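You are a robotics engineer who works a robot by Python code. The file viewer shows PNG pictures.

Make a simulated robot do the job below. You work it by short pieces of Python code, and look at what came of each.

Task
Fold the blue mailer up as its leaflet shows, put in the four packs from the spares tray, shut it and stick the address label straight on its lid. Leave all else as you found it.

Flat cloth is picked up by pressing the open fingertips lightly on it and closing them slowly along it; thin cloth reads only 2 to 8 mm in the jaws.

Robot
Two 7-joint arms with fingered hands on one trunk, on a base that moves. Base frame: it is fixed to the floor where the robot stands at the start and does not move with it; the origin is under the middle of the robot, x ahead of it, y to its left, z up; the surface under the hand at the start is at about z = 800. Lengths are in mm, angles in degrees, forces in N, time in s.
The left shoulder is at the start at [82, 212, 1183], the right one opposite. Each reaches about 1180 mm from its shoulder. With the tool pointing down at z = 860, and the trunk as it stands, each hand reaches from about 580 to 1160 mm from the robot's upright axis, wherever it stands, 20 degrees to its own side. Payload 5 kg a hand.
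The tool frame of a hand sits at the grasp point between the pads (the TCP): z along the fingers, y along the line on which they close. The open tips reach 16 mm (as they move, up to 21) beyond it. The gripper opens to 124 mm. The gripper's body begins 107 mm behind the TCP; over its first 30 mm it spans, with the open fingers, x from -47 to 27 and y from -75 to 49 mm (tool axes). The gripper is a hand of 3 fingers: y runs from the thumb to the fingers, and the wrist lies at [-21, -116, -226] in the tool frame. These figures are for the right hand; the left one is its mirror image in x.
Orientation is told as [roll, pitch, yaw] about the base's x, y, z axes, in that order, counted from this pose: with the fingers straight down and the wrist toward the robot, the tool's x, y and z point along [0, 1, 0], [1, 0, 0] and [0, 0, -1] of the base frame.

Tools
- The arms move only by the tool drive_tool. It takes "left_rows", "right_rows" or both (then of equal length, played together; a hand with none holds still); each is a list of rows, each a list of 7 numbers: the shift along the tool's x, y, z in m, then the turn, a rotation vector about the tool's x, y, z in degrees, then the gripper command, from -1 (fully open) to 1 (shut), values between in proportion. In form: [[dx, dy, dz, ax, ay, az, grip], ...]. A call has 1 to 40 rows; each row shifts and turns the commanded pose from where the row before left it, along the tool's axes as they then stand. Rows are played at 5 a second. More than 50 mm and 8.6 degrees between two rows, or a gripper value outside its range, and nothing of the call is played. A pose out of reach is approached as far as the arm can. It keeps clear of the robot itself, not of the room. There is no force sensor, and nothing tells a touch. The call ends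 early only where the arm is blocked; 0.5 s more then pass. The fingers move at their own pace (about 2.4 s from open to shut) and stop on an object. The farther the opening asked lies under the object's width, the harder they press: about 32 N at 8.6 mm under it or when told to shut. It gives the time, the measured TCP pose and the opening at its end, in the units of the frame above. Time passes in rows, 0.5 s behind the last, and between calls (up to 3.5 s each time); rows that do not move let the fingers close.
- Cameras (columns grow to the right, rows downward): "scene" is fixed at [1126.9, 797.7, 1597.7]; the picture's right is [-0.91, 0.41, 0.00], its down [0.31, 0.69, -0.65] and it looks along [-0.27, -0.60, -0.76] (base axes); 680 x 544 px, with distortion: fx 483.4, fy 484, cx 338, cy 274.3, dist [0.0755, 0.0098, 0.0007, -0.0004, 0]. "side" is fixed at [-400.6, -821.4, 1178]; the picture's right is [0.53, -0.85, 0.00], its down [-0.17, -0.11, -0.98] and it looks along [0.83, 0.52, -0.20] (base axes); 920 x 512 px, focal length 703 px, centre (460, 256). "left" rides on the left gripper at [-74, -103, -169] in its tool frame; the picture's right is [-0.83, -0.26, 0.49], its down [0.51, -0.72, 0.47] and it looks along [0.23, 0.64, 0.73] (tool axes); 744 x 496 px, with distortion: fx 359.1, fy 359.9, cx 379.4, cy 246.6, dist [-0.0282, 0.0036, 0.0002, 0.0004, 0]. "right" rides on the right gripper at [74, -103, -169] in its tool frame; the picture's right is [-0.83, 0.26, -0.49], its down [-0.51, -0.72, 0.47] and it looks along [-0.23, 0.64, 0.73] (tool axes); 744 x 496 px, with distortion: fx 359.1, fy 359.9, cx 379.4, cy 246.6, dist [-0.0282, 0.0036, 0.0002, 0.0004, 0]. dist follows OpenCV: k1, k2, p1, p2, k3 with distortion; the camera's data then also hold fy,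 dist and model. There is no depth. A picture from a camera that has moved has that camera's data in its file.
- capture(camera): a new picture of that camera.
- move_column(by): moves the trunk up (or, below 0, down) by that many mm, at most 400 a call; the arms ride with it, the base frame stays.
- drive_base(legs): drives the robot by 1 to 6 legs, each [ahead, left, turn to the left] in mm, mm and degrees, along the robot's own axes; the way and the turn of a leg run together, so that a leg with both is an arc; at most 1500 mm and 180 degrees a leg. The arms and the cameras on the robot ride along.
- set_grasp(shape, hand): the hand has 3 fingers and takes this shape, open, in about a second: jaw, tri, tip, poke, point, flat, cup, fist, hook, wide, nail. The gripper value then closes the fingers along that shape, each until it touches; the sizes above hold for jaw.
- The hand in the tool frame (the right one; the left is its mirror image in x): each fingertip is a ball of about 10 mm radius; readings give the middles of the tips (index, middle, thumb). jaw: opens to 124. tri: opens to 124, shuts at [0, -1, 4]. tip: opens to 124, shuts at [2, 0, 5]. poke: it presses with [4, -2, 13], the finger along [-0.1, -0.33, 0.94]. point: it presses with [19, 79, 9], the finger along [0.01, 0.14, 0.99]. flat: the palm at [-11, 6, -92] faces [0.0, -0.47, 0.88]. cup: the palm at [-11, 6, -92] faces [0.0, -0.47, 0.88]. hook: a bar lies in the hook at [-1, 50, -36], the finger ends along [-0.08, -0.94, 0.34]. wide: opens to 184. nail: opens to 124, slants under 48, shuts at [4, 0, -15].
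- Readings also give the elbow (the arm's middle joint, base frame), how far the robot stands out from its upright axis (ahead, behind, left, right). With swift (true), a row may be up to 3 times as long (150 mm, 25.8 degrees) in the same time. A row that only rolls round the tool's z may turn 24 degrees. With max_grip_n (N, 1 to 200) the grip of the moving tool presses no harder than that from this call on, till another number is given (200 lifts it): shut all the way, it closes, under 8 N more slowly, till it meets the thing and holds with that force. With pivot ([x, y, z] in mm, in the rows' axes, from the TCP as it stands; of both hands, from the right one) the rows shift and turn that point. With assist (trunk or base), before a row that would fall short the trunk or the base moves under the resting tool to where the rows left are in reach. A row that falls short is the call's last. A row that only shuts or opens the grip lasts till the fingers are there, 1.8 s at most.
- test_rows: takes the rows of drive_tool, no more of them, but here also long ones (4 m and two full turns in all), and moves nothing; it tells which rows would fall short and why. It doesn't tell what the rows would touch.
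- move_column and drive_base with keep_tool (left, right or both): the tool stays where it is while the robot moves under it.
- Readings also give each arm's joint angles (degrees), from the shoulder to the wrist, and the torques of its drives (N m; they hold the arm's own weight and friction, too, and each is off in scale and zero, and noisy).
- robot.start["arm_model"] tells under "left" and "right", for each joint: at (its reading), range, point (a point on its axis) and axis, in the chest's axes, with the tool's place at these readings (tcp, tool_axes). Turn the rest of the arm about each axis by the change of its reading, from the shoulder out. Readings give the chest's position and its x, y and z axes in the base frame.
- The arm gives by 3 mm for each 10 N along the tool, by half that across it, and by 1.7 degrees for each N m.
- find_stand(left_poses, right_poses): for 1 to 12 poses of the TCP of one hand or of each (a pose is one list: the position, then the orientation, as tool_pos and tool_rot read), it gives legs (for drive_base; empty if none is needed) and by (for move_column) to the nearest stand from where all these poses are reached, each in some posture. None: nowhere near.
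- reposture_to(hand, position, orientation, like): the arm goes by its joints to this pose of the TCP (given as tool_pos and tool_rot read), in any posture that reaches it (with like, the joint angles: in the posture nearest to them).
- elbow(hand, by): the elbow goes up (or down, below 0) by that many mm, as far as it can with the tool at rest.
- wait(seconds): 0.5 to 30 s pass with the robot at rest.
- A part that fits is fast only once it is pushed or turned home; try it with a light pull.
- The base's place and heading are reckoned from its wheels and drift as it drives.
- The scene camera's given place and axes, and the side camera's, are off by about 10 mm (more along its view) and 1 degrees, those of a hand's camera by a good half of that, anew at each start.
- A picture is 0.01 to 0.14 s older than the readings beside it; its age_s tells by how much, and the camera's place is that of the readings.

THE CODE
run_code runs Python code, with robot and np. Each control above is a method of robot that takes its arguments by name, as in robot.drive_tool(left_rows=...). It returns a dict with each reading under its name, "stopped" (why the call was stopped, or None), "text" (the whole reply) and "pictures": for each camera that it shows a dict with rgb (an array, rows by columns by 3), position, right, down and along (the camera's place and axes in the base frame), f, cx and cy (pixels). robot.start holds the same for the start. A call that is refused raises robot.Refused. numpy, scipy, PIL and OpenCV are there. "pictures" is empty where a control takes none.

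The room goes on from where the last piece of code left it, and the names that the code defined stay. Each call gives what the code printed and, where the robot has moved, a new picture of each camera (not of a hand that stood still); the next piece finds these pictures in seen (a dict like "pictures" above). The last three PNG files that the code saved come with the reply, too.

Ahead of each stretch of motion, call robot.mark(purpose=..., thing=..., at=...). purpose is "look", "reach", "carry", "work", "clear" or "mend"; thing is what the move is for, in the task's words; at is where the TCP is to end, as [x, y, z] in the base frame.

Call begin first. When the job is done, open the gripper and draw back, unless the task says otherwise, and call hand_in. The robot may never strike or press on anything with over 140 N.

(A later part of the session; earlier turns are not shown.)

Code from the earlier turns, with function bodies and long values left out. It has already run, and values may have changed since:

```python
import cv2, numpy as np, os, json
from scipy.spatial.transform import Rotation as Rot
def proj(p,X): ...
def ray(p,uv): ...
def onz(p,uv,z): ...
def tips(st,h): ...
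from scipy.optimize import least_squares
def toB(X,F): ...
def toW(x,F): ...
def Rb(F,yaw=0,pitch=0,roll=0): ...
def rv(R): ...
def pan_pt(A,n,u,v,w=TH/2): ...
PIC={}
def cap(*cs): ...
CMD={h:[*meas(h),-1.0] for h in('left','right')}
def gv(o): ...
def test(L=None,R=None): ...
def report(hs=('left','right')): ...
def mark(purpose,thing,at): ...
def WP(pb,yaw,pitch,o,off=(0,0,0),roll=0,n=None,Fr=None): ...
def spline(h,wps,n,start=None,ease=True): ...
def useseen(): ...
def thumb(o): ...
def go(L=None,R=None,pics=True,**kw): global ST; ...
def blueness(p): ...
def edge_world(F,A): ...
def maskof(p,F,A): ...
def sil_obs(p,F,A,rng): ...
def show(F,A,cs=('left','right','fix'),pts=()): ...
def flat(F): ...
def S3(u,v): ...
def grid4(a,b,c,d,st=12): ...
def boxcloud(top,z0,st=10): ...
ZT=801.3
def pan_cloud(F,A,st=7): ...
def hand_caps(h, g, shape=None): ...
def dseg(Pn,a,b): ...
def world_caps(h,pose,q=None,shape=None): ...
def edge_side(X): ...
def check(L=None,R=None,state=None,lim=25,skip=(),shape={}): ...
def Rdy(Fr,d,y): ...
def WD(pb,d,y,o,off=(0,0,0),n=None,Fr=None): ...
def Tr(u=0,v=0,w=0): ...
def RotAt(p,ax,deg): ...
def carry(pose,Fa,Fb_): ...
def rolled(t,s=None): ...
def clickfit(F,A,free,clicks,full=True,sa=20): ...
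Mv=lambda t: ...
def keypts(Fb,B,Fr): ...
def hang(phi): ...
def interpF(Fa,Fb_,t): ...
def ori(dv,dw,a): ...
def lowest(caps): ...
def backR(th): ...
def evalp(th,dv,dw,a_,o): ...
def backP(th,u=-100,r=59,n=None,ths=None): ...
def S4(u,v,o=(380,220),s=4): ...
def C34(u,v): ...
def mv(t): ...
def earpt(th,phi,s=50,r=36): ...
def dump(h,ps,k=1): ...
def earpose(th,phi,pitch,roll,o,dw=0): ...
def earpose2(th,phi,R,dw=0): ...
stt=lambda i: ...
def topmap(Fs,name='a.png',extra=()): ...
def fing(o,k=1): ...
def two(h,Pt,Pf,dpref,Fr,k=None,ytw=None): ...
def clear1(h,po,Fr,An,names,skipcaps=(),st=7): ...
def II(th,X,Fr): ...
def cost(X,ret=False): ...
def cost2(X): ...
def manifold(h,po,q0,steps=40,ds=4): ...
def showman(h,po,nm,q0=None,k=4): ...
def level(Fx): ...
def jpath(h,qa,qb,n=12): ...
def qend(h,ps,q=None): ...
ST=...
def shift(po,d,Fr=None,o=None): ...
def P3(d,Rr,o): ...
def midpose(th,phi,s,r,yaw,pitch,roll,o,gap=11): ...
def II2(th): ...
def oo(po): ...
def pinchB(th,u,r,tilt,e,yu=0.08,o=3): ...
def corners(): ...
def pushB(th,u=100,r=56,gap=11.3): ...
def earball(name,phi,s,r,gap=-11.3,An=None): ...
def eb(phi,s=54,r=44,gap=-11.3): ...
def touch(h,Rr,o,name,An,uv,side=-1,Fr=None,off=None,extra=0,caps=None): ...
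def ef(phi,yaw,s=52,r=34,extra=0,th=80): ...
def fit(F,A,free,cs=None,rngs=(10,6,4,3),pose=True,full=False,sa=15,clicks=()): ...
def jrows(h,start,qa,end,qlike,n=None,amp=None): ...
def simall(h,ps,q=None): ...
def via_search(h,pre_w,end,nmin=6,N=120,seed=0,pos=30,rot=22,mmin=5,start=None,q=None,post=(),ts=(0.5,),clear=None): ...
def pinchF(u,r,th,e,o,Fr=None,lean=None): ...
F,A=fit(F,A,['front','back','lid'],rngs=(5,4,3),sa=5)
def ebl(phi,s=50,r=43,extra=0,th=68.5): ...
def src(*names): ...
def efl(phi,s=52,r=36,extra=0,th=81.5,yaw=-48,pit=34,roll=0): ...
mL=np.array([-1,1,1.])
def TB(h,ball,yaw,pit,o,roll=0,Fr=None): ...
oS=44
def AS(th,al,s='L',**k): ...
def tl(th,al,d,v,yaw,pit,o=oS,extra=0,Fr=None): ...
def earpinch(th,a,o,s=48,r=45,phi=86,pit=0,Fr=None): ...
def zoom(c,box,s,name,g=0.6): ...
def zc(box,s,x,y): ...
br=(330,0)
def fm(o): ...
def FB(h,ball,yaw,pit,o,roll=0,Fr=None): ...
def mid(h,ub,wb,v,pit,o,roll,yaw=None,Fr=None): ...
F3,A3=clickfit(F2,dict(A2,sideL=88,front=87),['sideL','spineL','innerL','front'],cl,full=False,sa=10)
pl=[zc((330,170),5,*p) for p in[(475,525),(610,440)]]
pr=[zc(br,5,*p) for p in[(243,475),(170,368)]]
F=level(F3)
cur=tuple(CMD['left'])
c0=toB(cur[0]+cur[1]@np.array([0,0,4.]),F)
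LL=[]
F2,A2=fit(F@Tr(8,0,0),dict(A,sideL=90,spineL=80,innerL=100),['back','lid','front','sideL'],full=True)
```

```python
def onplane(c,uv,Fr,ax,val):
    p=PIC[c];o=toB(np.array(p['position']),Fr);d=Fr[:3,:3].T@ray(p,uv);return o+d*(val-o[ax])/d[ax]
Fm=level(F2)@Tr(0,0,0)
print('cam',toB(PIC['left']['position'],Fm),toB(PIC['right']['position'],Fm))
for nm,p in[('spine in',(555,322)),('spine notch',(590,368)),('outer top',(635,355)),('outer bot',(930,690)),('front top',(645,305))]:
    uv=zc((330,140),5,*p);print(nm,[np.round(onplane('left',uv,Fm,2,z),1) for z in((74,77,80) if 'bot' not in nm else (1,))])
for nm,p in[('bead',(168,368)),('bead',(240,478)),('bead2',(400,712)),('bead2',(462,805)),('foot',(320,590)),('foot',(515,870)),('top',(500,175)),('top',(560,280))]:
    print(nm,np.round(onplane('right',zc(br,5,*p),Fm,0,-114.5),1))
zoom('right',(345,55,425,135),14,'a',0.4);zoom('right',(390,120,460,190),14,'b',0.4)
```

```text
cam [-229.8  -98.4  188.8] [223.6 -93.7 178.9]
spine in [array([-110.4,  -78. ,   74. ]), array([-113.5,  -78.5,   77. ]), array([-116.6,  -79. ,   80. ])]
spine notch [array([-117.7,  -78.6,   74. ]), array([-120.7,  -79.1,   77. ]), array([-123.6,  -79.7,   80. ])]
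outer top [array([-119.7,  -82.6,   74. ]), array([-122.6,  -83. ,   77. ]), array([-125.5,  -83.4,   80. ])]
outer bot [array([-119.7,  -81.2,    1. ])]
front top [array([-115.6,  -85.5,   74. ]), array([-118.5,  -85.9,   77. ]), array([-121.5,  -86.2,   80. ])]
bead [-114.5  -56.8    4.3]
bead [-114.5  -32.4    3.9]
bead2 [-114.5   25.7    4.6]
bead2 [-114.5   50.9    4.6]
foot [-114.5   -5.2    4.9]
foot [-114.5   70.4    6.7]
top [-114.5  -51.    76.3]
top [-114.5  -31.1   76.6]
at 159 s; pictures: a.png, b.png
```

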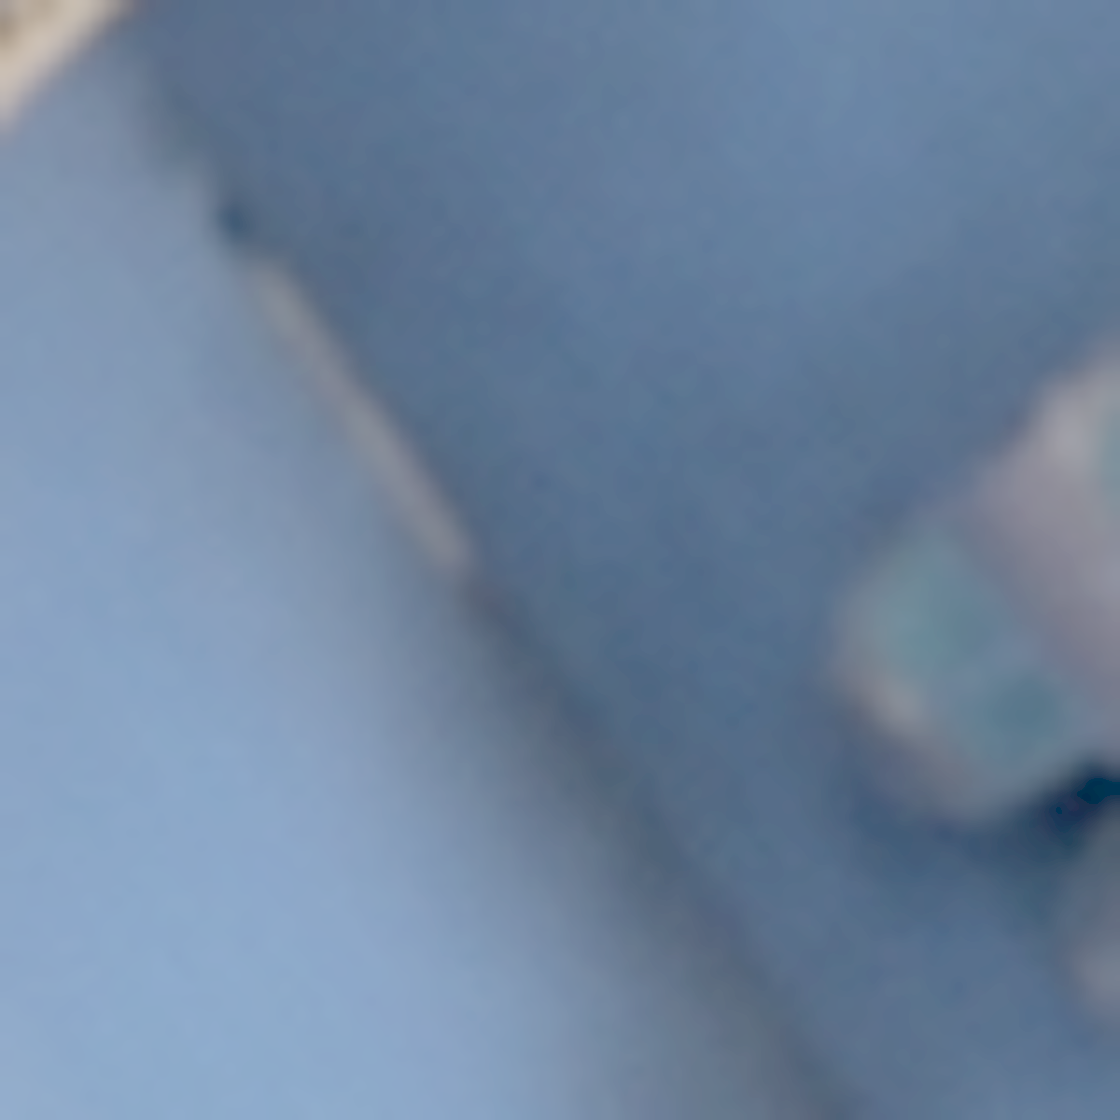

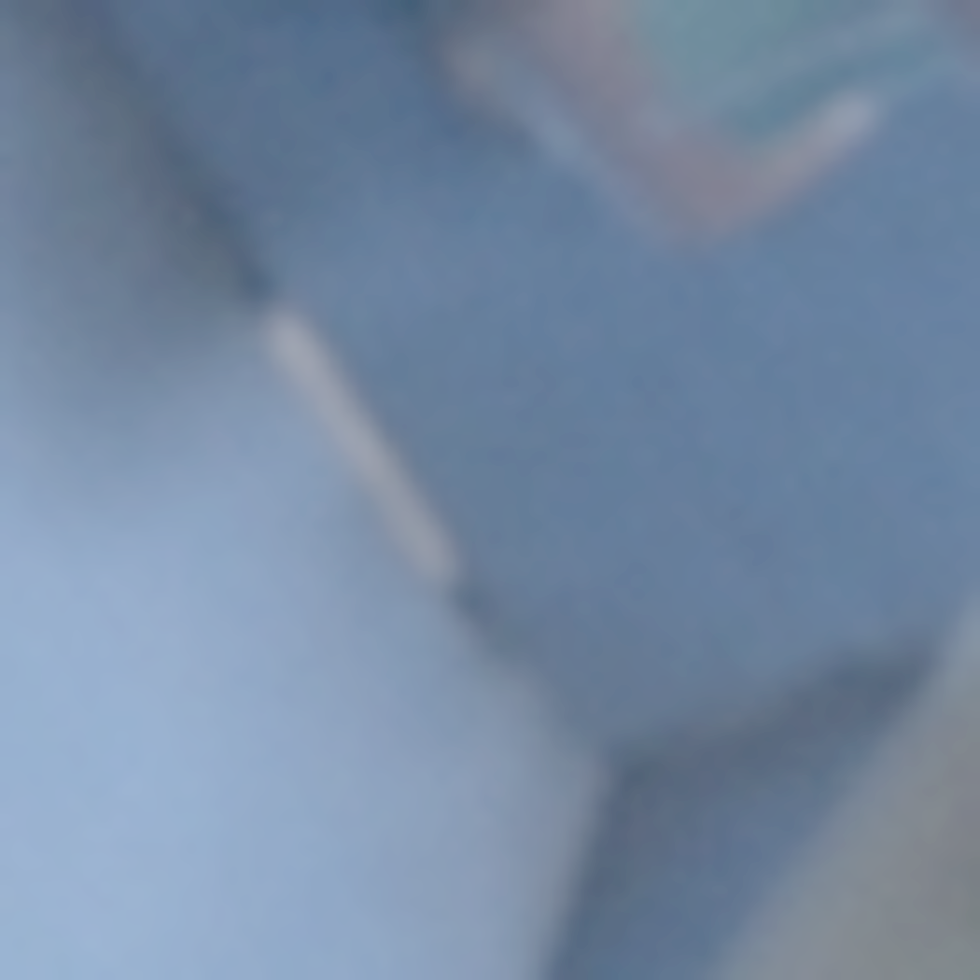

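```python
F=level(F2)@Tr(1.5,0,0);A.update(sideL=90,spineL=90,innerL=90,earBL=90,earFL=90,back=82,lid=6.5,front=88,earBR=88,earFR=85)
corners();report()
cur=tuple(CMD['right'])
def Rtilt(yaw,pit,a):
    return F[:3,:3]@Rot.from_euler('x',a,degrees=True).as_matrix()@F[:3,:3].T@Rb(F,yaw,pit,0)
def TBR(ball,R,o,h='right'): return (toW(ball,F)-R@(thumb(o)*(mL if h=='left' else 1)),R,gv(o))
print(toB(cur[0]+cur[1]@thumb(0),F),[np.round(earball('earBR',p,48,43),1) for p in(88,100,115,132)])
k1=TBR(earball('earBR',88,48,43)+[3,0,0],cur[1],12);k2=TBR(earball('earBR',90,48,43)+[2,0,0],cur[1],23);k3=TBR(earball('earBR',96,48,43),cur[1],34)
k4=TBR(earball('earBR',116,48,43),Rtilt(88,4,19),44);k5=TBR(earball('earBR',134,48,43),Rtilt(86,8,17),44)
preR=TB('right',(298,-50,15),78,39,oS)
for yw,pt in[(78,39),(70,39),(60,39),(85,36)]:
    preR=TB('right',(298,-50,15),yw,pt,oS)
    W=[TBR((118,34,72),Rtilt(84,13,13),44),TBR((160,18,98),Rtilt(82,21,8),44),TB('right',(250,-30,66),yw,32,oS),TB('right',(293,-48,32),yw,pt-2,oS),preR]
    ps=[k1,k2,k3,k4,k5,k5];ps+=spline('right',W,10,start=k5)
    q,e,m,dq,Q=simall('right',ps);print(yw,pt,len(ps),round(e,1),round(m),round(dq),np.round(q),np.round(np.array(Q)[:,5]))
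```

```text
corner w [0.0, 0.0, 0.0, 0.0] edge [66, 27, 183, 222] yaw -22.1 pos in Fo [ 4.2 -6.2 -0. ]
left B [-119.7   -0.2   40.4] err [ 0.3 -3.8 -0.1] rot [ 0.3  0.3 -0.1] open 9.2 q [84.4, 55.0, -59.7, 113.9, 86.5, -58.4, -34.7] elbow [-621. -249.  216.]
   tips [[-106.7, -9.0, 35.4], [-105.6, 14.5, 39.7], [-129.8, -0.6, 38.8]] tool [[-9.4, 12.7, 4.7], [14.4, 13.9, 3.5], [-0.6, -10.2, 0.9]] tq [30.67, 5.17, 14.8, 1.01, 1.03, 2.15, -0.79]
right B [117.5  29.9  51.6] err [-1.3 -0.3  0.2] rot [-0.  -0.1 -0.3] open 0.1 q [117.1, 51.0, -98.6, 105.6, 104.6, -40.7, -63.8] elbow [ 522. -356.  355.]
   tips [[114.0, 26.4, 45.0], [111.5, 45.4, 53.6], [130.5, 32.4, 48.8]] tool [[5.6, 3.6, 4.9], [-15.3, 5.6, 4.0], [-1.0, -13.0, 3.4]] tq [34.78, -0.32, 17.85, 2.43, 0.84, 0.93, 0.33]
[130.   31.7  47.2] [array([132. ,  37.9,  50.2]), array([121.8,  36.2,  50.4]), array([109. ,  37.2,  50.3]), array([95.3, 42.2, 49.6])]
78 39 16 0.2 4 7 [  90.   65.  -76.   88.  160.  -62. -100.] [-41. -41. -40. -39. -38. -38. -40. -43. -46. -49. -51. -53. -56. -58. -60. -62.]
70 39 16 0.2 3 7 [  87.   68.  -75.   93.  161.  -53. -100.] [-41. -41. -40. -39. -38. -38. -40. -43. -46. -48. -47. -47. -46. -49. -51. -53.]
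60 39 16 0.2 1 8 [ 83.  72. -73.  99. 163. -40. -99.] [-41. -41. -40. -39. -38. -38. -41. -44. -47. -46. -42. -38. -35. -36. -39. -40.]
85 36 16 0.2 9 7 [ 93.  63. -79.  85. 155. -69. -99.] [-41. -41. -40. -39. -38. -38. -40. -43. -46. -50. -54. -59. -63. -66. -67. -69.]
at 159 s; pictures: none, as the robot has not moved
```

```python
yw,pt=82,37
preR=TB('right',(298,-50,15),yw,pt,oS)
W=[TBR((116,34,74),Rtilt(84,13,13),44),TBR((160,18,100),Rtilt(83,21,8),44),TB('right',(250,-30,70),yw,31,oS),TB('right',(294,-48,34),yw,pt-2,oS),preR]
Rr=[k1,k2,k3,k4,k5,k5];Rr+=spline('right',W,11,start=k5)
Lh=tuple(CMD['left']);n=len(Rr)
bs_=[0]*(n-4)+[2,6,10,13,14]
Lt=[carry(Lh,F,F@RotAt([0,79,0],[-1,0,0],b)) for b in bs_]
Ft=F@RotAt([0,79,0],[-1,0,0],14)
ph=[88,90,96,116,134,134,120,100]+[87]*20
check(Lt,Rr,lambda i:(F@RotAt([0,79,0],[-1,0,0],bs_[i]),dict(A,earBR=ph[i])),skip=('innerL','sideL','spineL','earFL','earBL'))
test(Lt,Rr)
for i,po in enumerate(Rr): print(i,toB(po[0]+po[1]@thumb(44),F),toB(po[0]+po[1]@fm(44),F))
```

```text
near ('right', 'thb', 'earBR') -0.0 row 7
  near ('right', 'thb', 'table') 5.8 row 16
  joints {'left': (31, 0, array([ 85.,  55., -60., 113.,  87., -59., -35.])), 'right': (7, 17, array([ 92.,  64., -78.,  87., 157., -66., -99.]))} {'left': array([ 88.,  50., -59., 103., 100., -68., -36.]), 'right': array([ 92.,  64., -78.,  87., 157., -66., -99.])}
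18 rows: every row is in reach
left fingertips at the last pose, as now bent (base frame): [[595.0, -22.0, 855.0], [617.0, -31.0, 853.0], [612.0, -4.0, 856.0]]
right fingertips at the last pose, as now bent (base frame): [[404.0, -348.0, 838.0], [423.0, -359.0, 840.0], [403.0, -364.0, 830.0]]
0 [151.   38.4  50.2] [86.1 40.3 51.7]
1 [142.8  37.8  50.2] [77.9 39.7 51.8]
2 [130.2  36.7  50.4] [65.3 38.6 51.9]
3 [108.1  37.4  50.3] [43.6 42.1 56.5]
4 [93.8 43.  49.5] [30.  48.8 60.5]
5 [93.8 43.  49.5] [30.  48.8 60.5]
6 [103.9  38.9  62.3] [40.8 45.3 75.9]
7 [118.3  33.2  75.9] [56.1 40.5 92.9]
8 [137.8  26.5  91.9] [ 76.7  34.2 112.5]
9 [160.6  17.8 100. ] [101.   26.1 124.5]
10 [185.6   5.4  95.7] [127.3  14.6 122.8]
11 [212.   -9.4  87.1] [155.1   0.9 116.7]
12 [237.3 -23.5  76.2] [182.  -12.1 108.2]
13 [260.4 -34.5  64.6] [206.4 -22.6  98.6]
14 [282.2 -43.2  49.5] [229.2 -31.4  85.2]
15 [294.3 -48.1  33.2] [242.3 -36.5  70.3]
16 [298. -50.  15.] [247.2 -38.6  53.8]
at 159 s; pictures: scene, side
```

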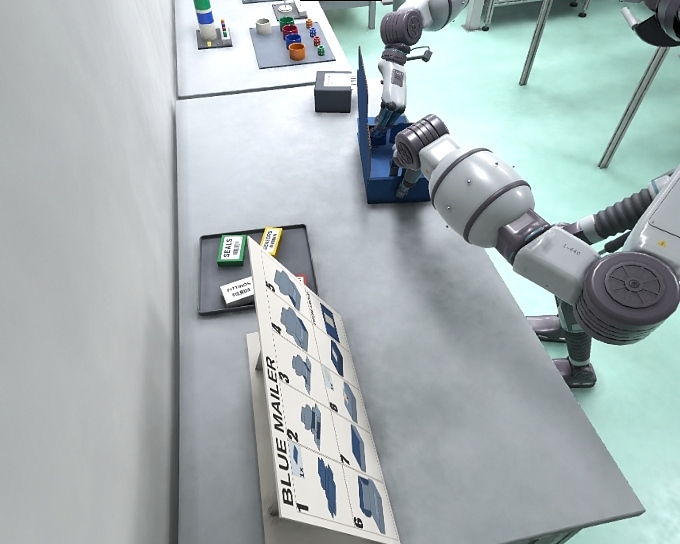

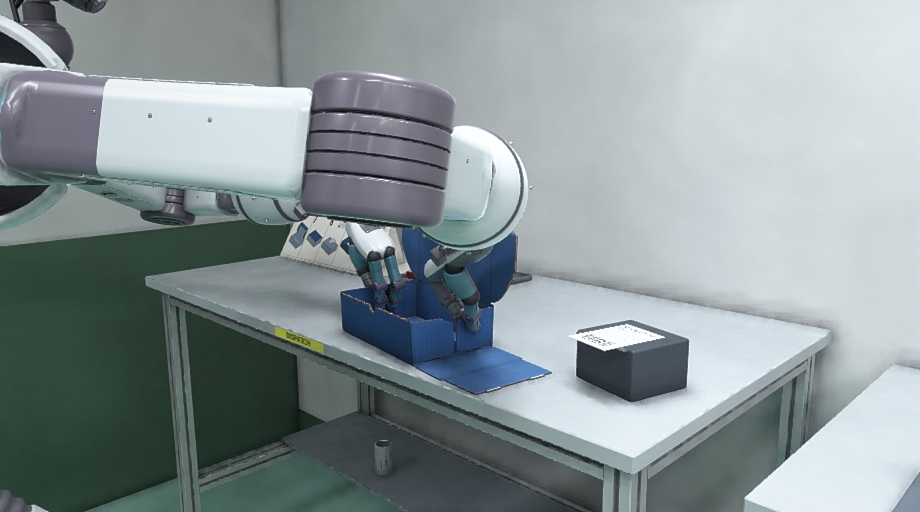

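```python
mark('work','blue mailer: fold the right back ear well in',Rr[4][0])
go(None,Rr[:5])
mark('reach','blue mailer: right side wall (box tilted by its left wall)',Rr[-1][0])
go(Lt[6:],Rr[6:])
```

```text
t 160.7
left B [-120.    -0.    40.1] err [ 0.1 -3.7 -0.4] rot [ 0.3  0.3 -0.1] open 10.2 q [84.1, 54.9, -59.9, 113.6, 86.4, -58.2, -34.9] elbow [-619. -247.  218.]
   tips [[-105.8, -6.7, 35.2], [-106.7, 15.0, 40.0], [-130.1, -0.5, 38.5]] tool [[-7.2, 13.9, 4.9], [14.9, 13.1, 2.9], [-0.6, -10.2, 0.9]] tq [29.98, 5.43, 15.21, 1.04, 1.06, 1.7, -0.85]
right B [61.9 41.4 57.8] err [ 0.4 -1.6 -1. ] rot [-0.1 -0.   0.1] open 41.2 q [113.1, 46.9, -94.8, 102.2, 111.1, -38.4, -61.8] elbow [ 504. -330.  332.]
   tips [[32.3, 36.2, 56.0], [36.6, 57.4, 61.3], [95.8, 41.0, 50.9]] tool [[7.5, 28.8, 4.3], [-14.5, 25.9, 5.0], [0.1, -34.6, 1.7]] tq [36.68, 2.2, 18.75, 2.64, 0.77, 1.3, 0.35]
t 164.0
left B [-121.1   13.    57.3] err [-1.1 -2.8 -0.2] rot [ 0.  -0.1 -0.3] open 10.6 q [87.8, 50.6, -58.8, 103.7, 99.8, -68.4, -35.7] elbow [-591. -220.  214.]
   tips [[-109.9, 4.2, 54.9], [-107.6, 28.7, 53.9], [-132.9, 15.5, 53.9]] tool [[-8.4, 11.0, 4.2], [16.1, 13.4, 2.4], [2.9, -11.9, 2.2]] tq [34.55, 5.17, 15.73, 1.04, 1.38, 1.29, -0.81]
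right B [274.5 -46.   38.7] err [0.2 0.1 0.2] rot [ 0.1 -0.1 -0.2] open 43.9 q [83.8, 62.9, -66.0, 86.8, 151.1, -67.3, -95.2] elbow [ 566. -487.  243.]
   tips [[244.9, -49.8, 54.4], [248.0, -25.9, 53.4], [297.7, -48.9, 16.0]] tool [[7.9, 32.4, 4.7], [-16.2, 32.1, 5.8], [-0.4, -32.3, 4.1]] tq [30.12, 16.5, 17.48, 5.29, 1.68, -0.15, 0.42]
at 164 s; pictures: scene, right, left, side
```

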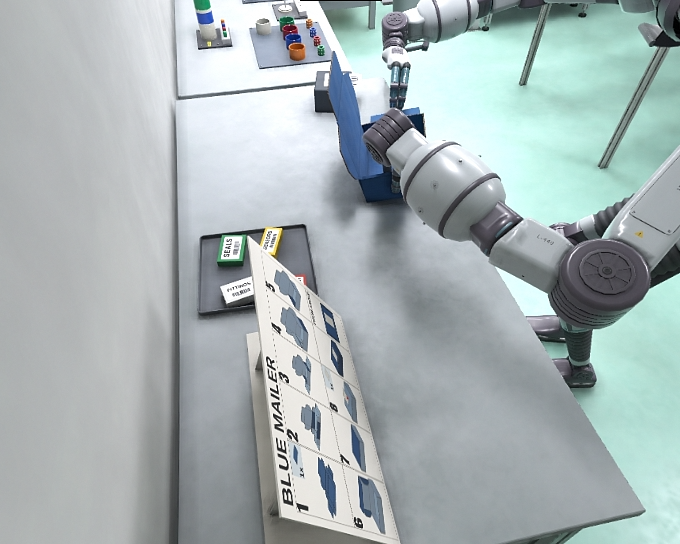

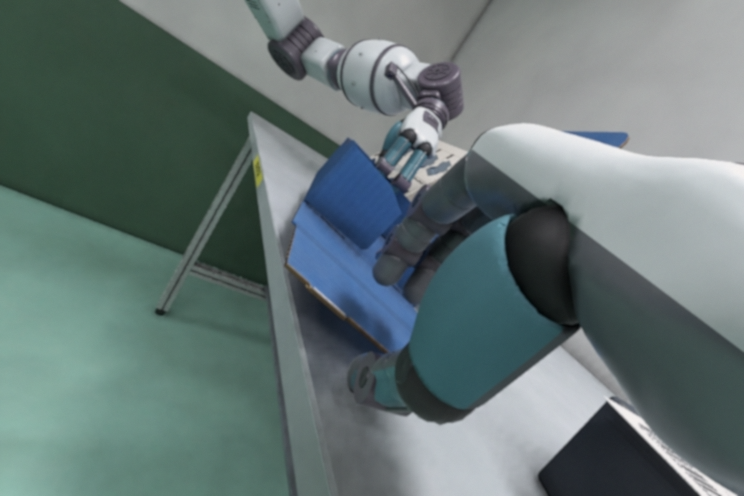

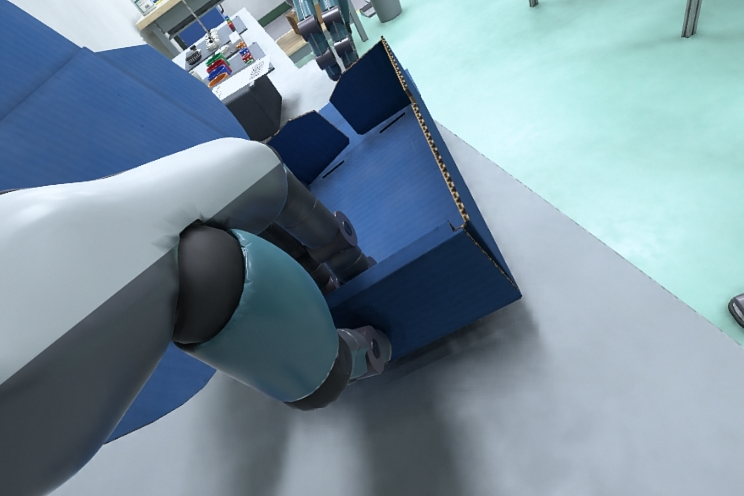

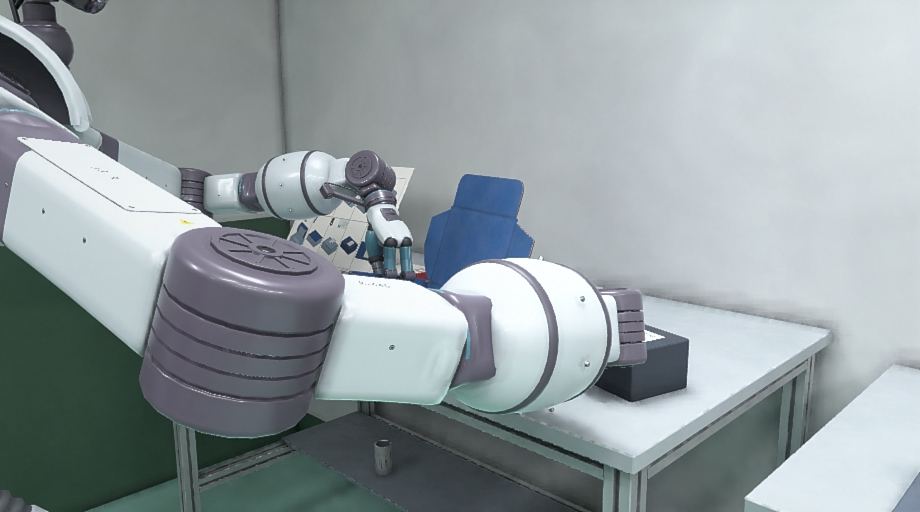

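```python
useseen()
cl=[('right','innerR',273.5,-72.5,np.array([287,266.])),('right','front',119,-151,np.array([349,139.])),('right','sideR',122.5,-79,np.array([303,203.])),('left','front',119,-151,np.array([382,38.])),('left','sideL',-123.5,-79.5,np.array([521,297.])),('left','sideL',-196,-79,np.array([463,228.]))]
F2,A2=clickfit(Ft,dict(A,sideR=0,back=79,earBR=86),['sideR','front'],cl,full=True)
F3,A3=fit(F2,A2,['back','lid','front','sideR','earBR','earFR'],full=True)
show(F3,A3)
for v in(-72,-50,0,72): print(toB(toW(pan_pt(A3,'innerR',273.5,v,0),F3),F))
print(np.round(np.degrees(rv(F[:3,:3].T@F3[:3,:3])),1),toB(F3[:3,3],F))
```

```text
click [ -3.4 -10.5  -1.9   2.3   1.7  -6. ] {'sideR': np.float64(0.5), 'front': np.float64(87.8)} [0.2 6.2 0.5 4.5 0.3 0.1]
fit shift [ 2.7  0.7 -2.1 -1.9 -0.3  0.9] {'back': (79.3, 5), 'lid': (8.3, 9), 'front': (86.4, 98), 'sideR': (-3.8, 15), 'earBR': (92.1, 6), 'earFR': (85.1, 18)} n [111, 80, 110, 119] mad 0.4
[ 264.5 -105.7   23.9]
[266.4 -84.4  18.8]
[270.9 -36.    7. ]
[277.3  33.7 -10. ]
[-13.6   0.8  -5.3] [-0.8 -8.3 17.6]
at 164 s; pictures: a.png, b.png, c.png
```

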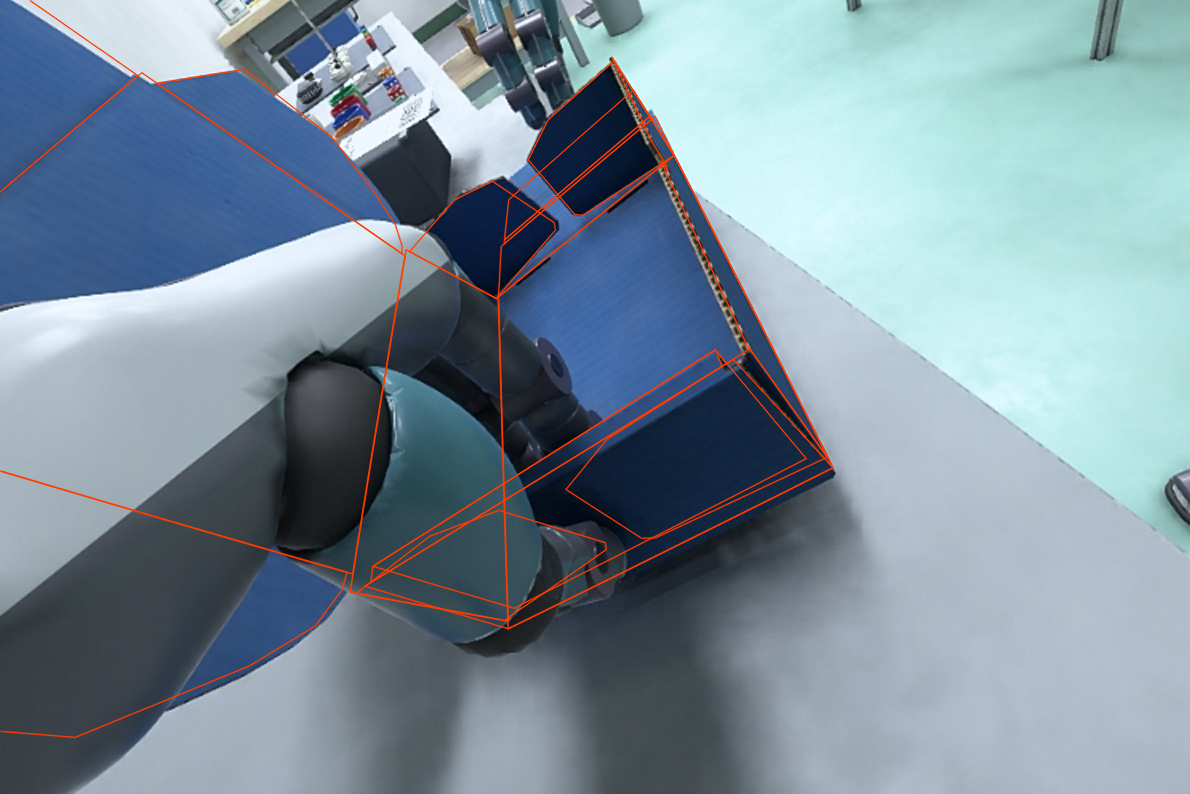

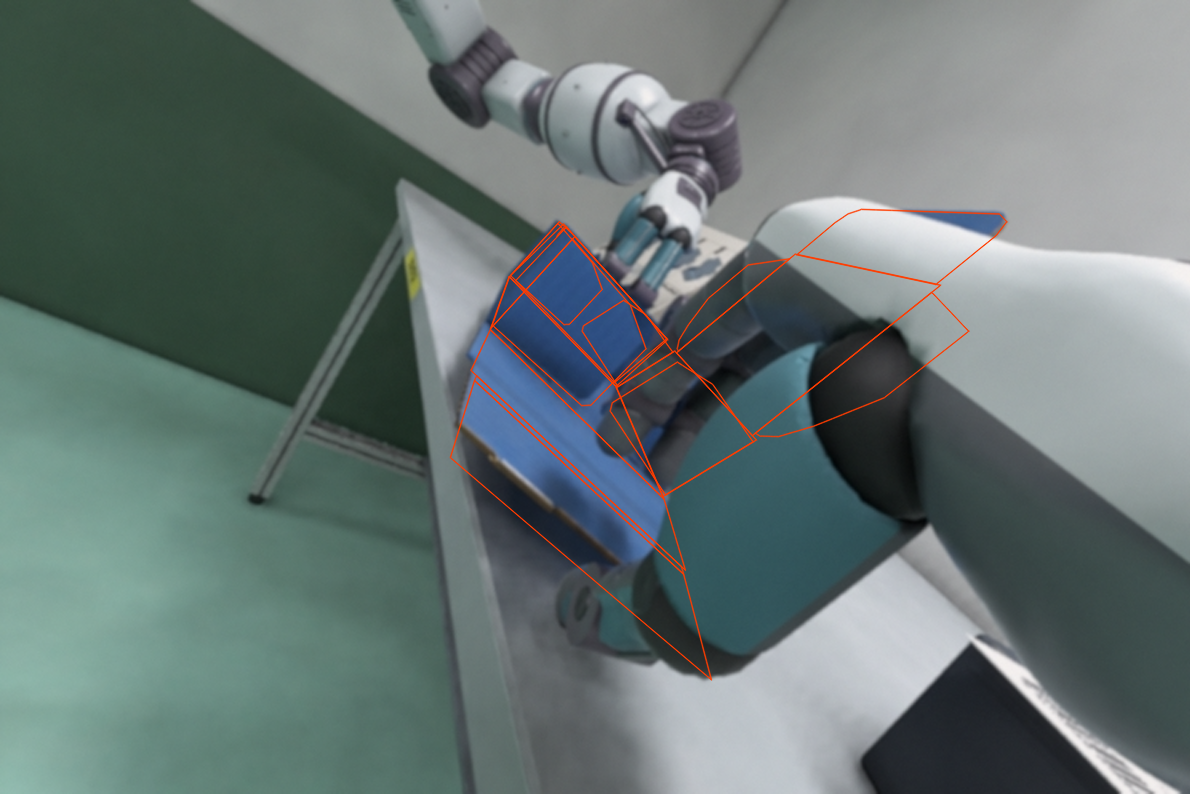

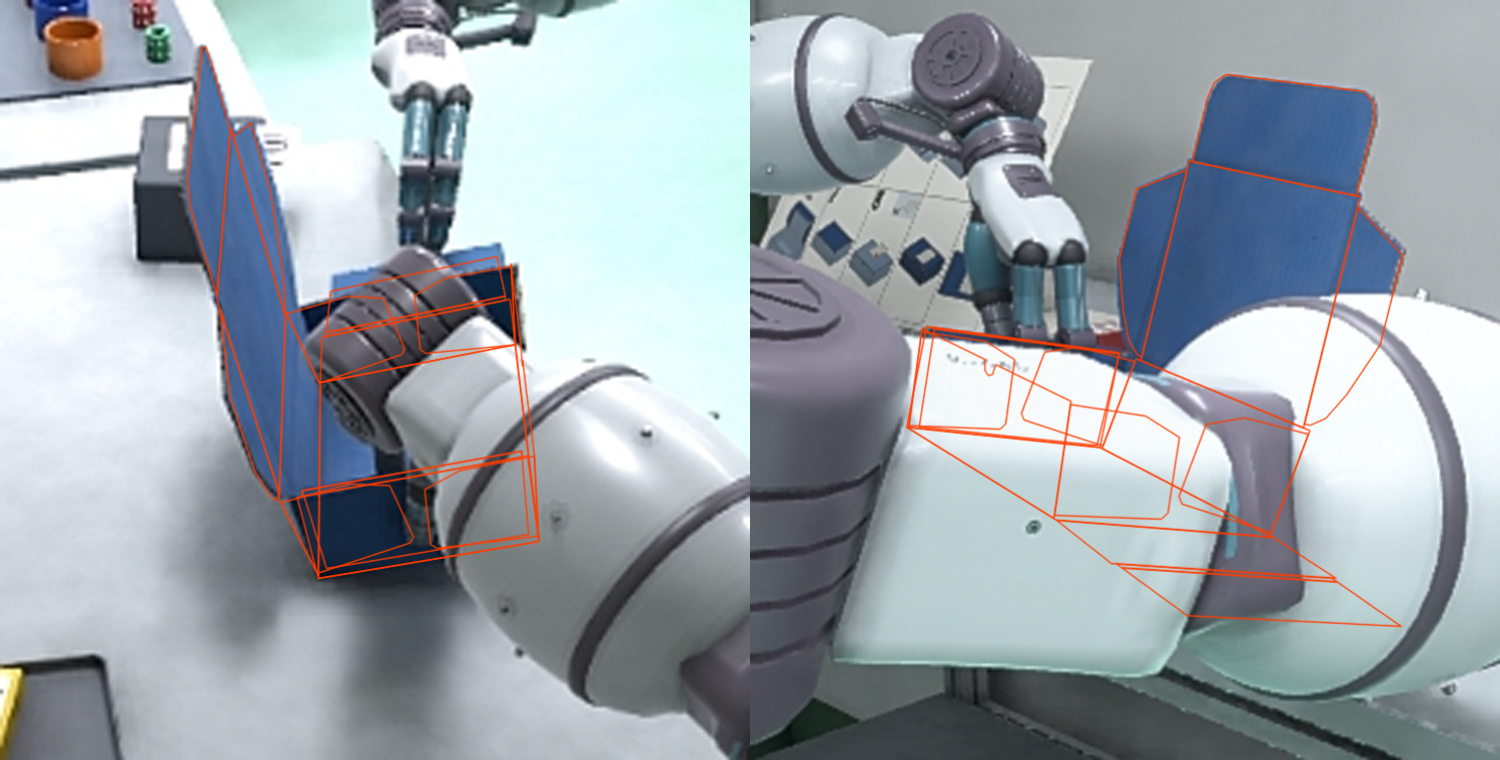

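```python
def tiltfit(F0_,A0,free,clicks,b0=14):
    def st(x):
        Fl=F0_@Tr(x[0],x[1],0)@RotAt([0,0,0],[0,0,1],x[2]);B=dict(A0);B.update({n:A0.get(n,0)+x[4+i] for i,n in enumerate(free)})
        return Fl,Fl@RotAt([0,79,0],[-1,0,0],b0+x[3]),B
    def r(x):
        Fl,Fx,B=st(x);return np.concatenate([x[:4]/[40,40,20,10],x[4:]/5]+[(proj(PIC[c],toW(pan_pt(B,n,u,v),Fx))-uv)/1.5 for c,n,u,v,uv in clicks])
    x=least_squares(r,np.zeros(4+len(free)),loss='soft_l1').x
    print(np.round(x,1),np.round(np.abs(r(x)[len(x):]*1.5).reshape(-1,2).max(1),1));return st(x)+(b0+x[3],)
cl=[('right','innerR',273.5,-72.5,np.array([287,266.])),('right','innerR',273.5,-55,np.array([307,284.])),('right','innerR',273.5,-28,np.array([347,317.])),('right','sideR',196,-79,np.array([293.5,221.])),('right','front',119,-151,np.array([349,139.])),('left','front',119,-151,np.array([382,38.])),('left','sideL',-123.5,-79.5,np.array([521,297.])),('left','sideL',-196,-79,np.array([463,228.])),('scene','innerR',273.5,-72.5,np.array([419,108.5]))]
Fl,Fx,B,bb=tiltfit(F,dict(A,sideR=0,back=79,lid=8),['sideR','front'],cl)
show(Fx,B,cs=('right','fix'))
for v in(-72,-50,0,72): X=toW(pan_pt(B,'innerR',273.5,v,0),Fx);print(toB(X,F),toB(X,Fl),round(float(edge_side(X))))
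print(toB(tips(ST,'right'),Fl),toB(tips(ST,'left'),Fx))
```

```text
[ -1.8 -11.4  -6.3  -1.4   0.9  -0.6] [0.9 3.5 1.7 1.8 7.  4.9 1.1 1.3 1.3]
[ 262.6 -108.7   35.1] [273.5 -67.9  35.1] -25
[265.  -87.4  30.3] [273.5 -46.4  30.3] -4
[270.3 -38.8  19.4] [273.5   2.4  19.4] 43
[277.9  31.    3.8] [273.5  72.7   3.8] 111
[[249.5 -11.2  54.4]
 [249.9  12.9  53.4]
 [301.8  -4.6  16. ]] [[-109.1   -6.4   37.2]
 [-109.5   17.9   41.6]
 [-133.2    2.3   38.2]]
at 164 s; pictures: a.png, b.png
```

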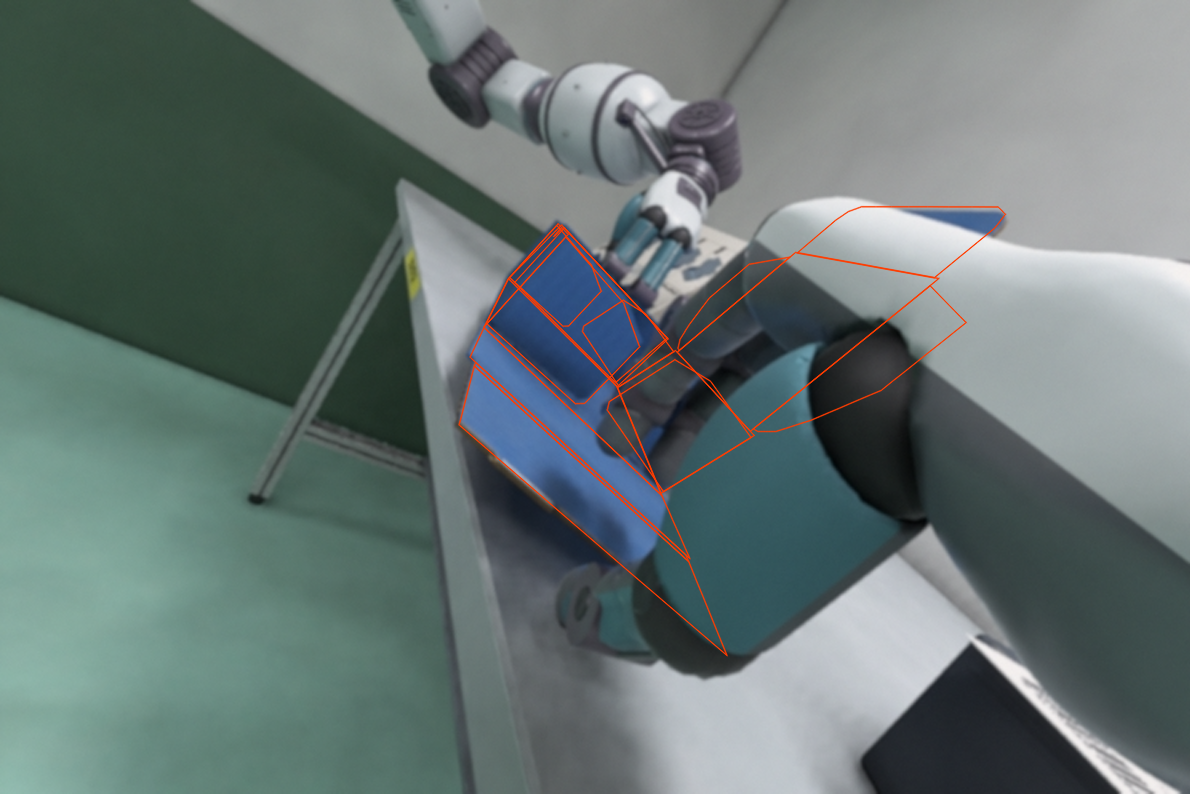

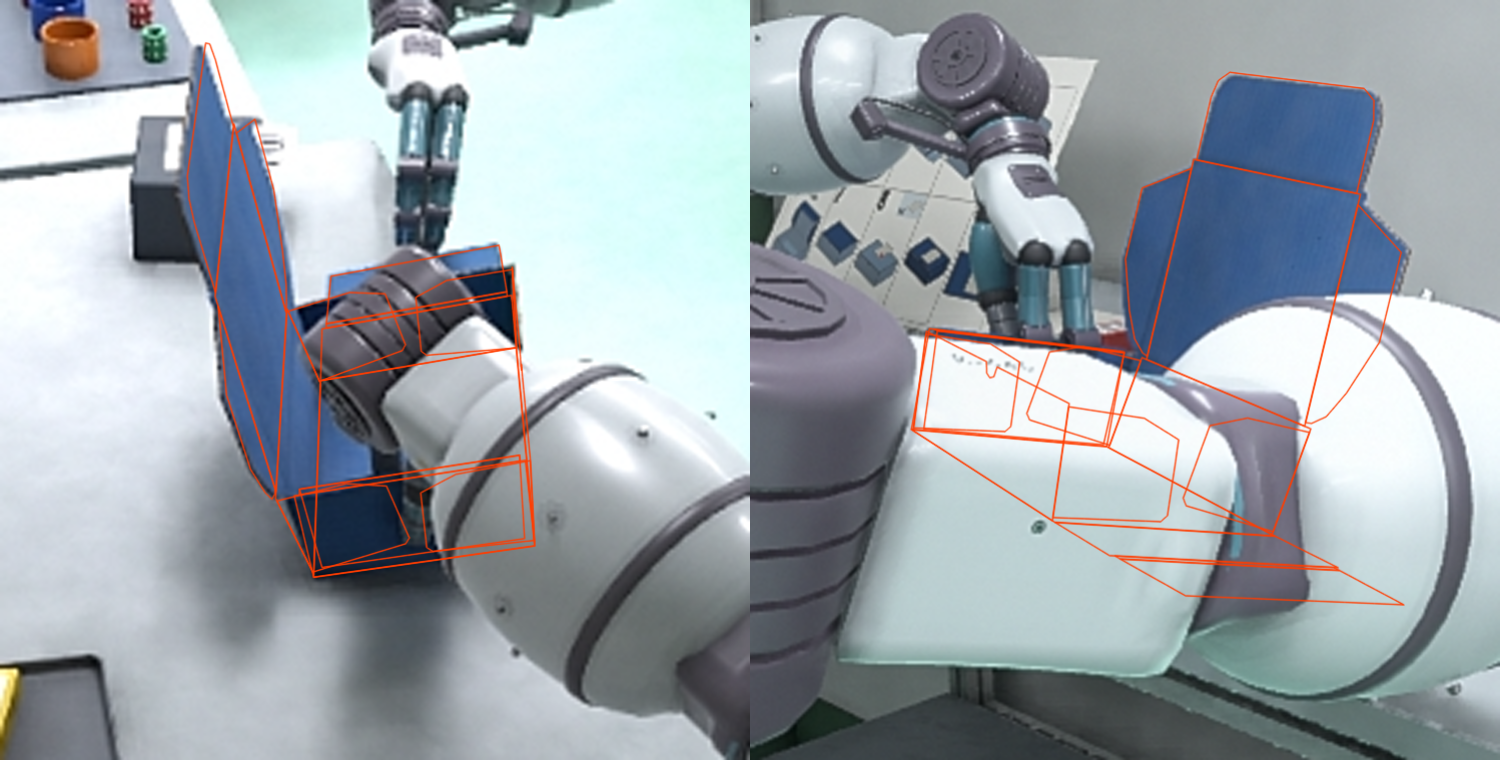

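```python
Fk=F.copy();F=Fl;A.update(back=79.5,lid=8,earBR=88,earFR=85,front=87)
scR=TB('right',(262,-44,15),86,37,oS)
Rs=spline('right',[TB('right',(294,-34,15.5),87,37,oS),TB('right',(280,-44,15),86,37,oS),scR],4)
print(sorted([(round(float(v),1),k) for k,v in clear1('right',scR,Fx,B,['innerR','spineR','sideR']).items()])[:4])
Ld=[Lt[-1]]*4+[carry(Lh,Fk,Fk@RotAt([0,79,0],[-1,0,0],b)) for b in(10,5,0)]
check(Ld,Rs,(Fx,B),skip=('innerL','sideL','spineL','earFL','earBL'))
mark('reach','blue mailer: thumb under the right side wall',scR[0])
go(Ld,Rs)
```

```text
[(-3.0, ('thb', 8, 'innerR')), (-0.7, ('thb', 7, 'innerR')), (11.8, ('idx', 2, 'innerR')), (13.0, ('idx', 2, 'spineR'))]
  near ('right', 'thb', 'table') 5.8 row 2
  near ('right', 'thb', 'innerR') -1.7 row 3
  near ('left', 'idx', 'base') 6.1 row 6
  joints {'left': (31, 6, array([ 85.,  55., -60., 113.,  87., -59., -35.])), 'right': (12, 1, array([ 82.,  66., -66.,  93., 152., -63., -95.]))} {'left': array([ 85.,  55., -60., 113.,  87., -59., -35.]), 'right': array([ 81.,  66., -66.,  97., 151., -58., -94.])}
t 165.8
left B [-119.3   -1.1   41.6] err [-0.2 -3.3  1.1] rot [ 0.2  0.1 -0. ] open 9.4 q [83.8, 54.8, -59.1, 113.6, 86.7, -58.6, -34.9] elbow [-588. -301.  215.]
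   tips [[-107.6, -12.4, 37.5], [-109.0, 16.2, 40.5], [-131.6, -2.1, 38.5]] tool [[-12.9, 10.2, 3.2], [15.8, 12.0, 3.9], [0.0, -12.5, 2.3]] tq [29.34, 4.79, 13.73, 2.34, 1.4, 1.66, -0.87]
right B [238.  -42.2  38.3] err [-0.  -0.4 -0.2] rot [ 0.1  0.1 -0.1] open 44.0 q [76.3, 65.4, -60.6, 97.0, 148.5, -58.9, -92.1] elbow [ 625. -443.  236.]
   tips [[208.9, -48.1, 54.1], [210.2, -24.0, 53.1], [261.3, -43.5, 15.5]] tool [[7.9, 32.4, 4.7], [-16.2, 32.1, 5.8], [-0.4, -32.3, 4.1]] tq [27.4, 17.89, 17.36, 6.84, 1.76, -0.01, 0.42]
at 166 s; pictures: scene, right, left, side
```

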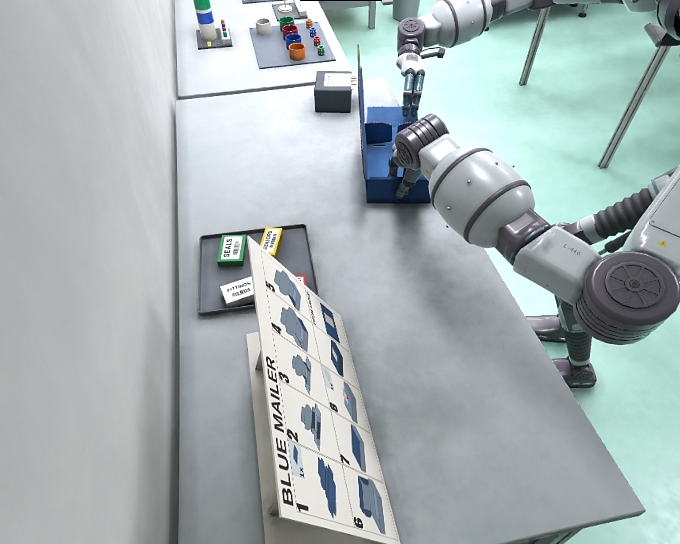

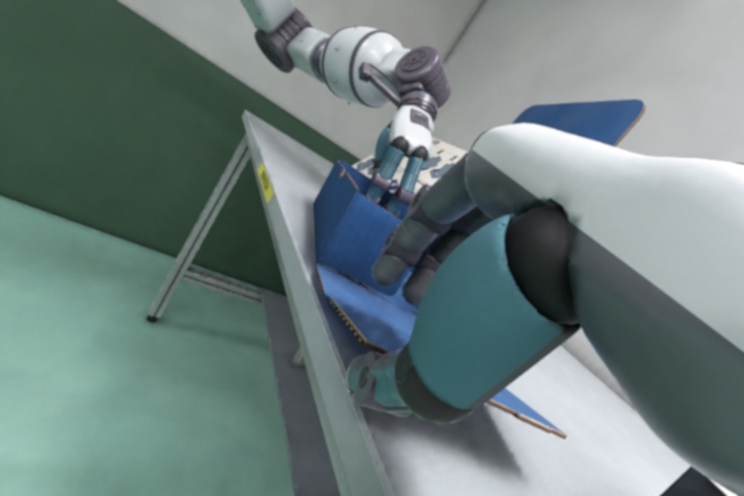

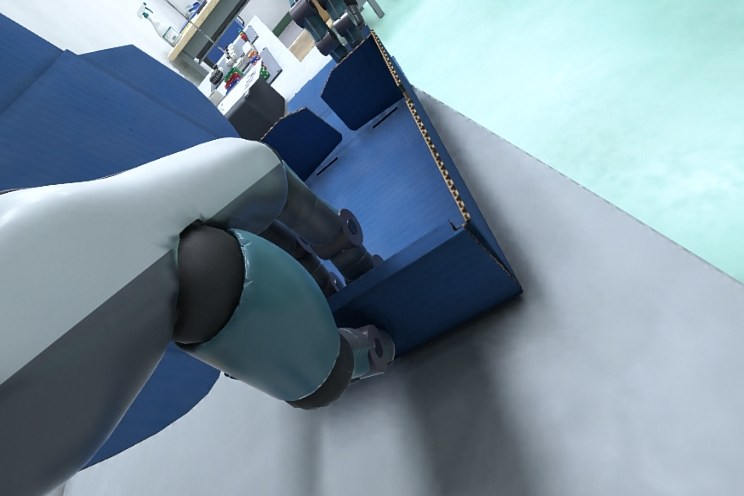

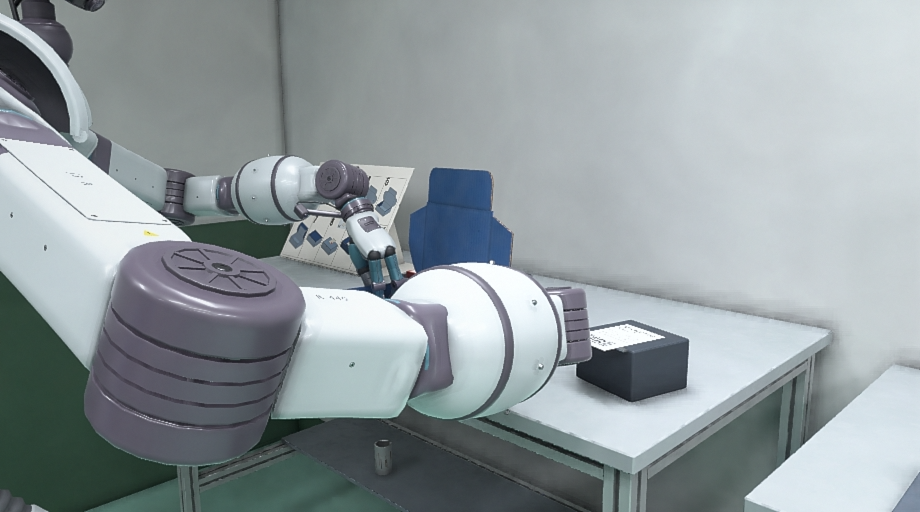

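```python
useseen()
cl=[('right','innerR',273.5,72.5,np.array([565,435.])),('right','front',-119,-151,np.array([339,161.])),('right','front',119,-151,np.array([359,190.])),('right','sideR',122.5,-79,np.array([317,263.])),('right','tuck',102,367,np.array([645,102.])),('left','front',119,-151,np.array([371,30.])),('left','sideL',-123.5,-79.5,np.array([522,291.])),('left','sideL',-196,-79,np.array([465,227.]))]
F2,A2=clickfit(F,dict(A,sideR=8),['sideR','lid'],cl,full=True)
F3,A3=fit(F2,A2,['back','lid','front','sideR','earBR','earFR'],full=True)
show(F3,A3)
print(np.round(np.degrees(rv(F[:3,:3].T@F3[:3,:3])),1),toB(F3[:3,3],F),toB(tips(ST,'right'),level(F3)))
```

```text
click [-1.3  2.6  5.6  1.2 -1.3  2.4] {'sideR': np.float64(8.9), 'lid': np.float64(5.1)} [0.3 2.3 0.5 1.9 0.2 1.2 1.2 0.7]
fit shift [ 2.8 -1.3 -2.5 -2.2  0.1 -0.2] {'back': (82.9, 35), 'lid': (3.0, 78), 'front': (85.3, 51), 'sideR': (10.5, 9), 'earBR': (88.0, 2), 'earFR': (85.0, 4)} n [235, 73, 91, 98] mad 0.43
[-1.  -1.3  2.2] [1.6 1.5 3.1] [[205.2 -57.5  54.1]
 [207.5 -33.5  53.1]
 [257.8 -54.9  15.5]]
at 166 s; pictures: a.png, b.png, c.png
```

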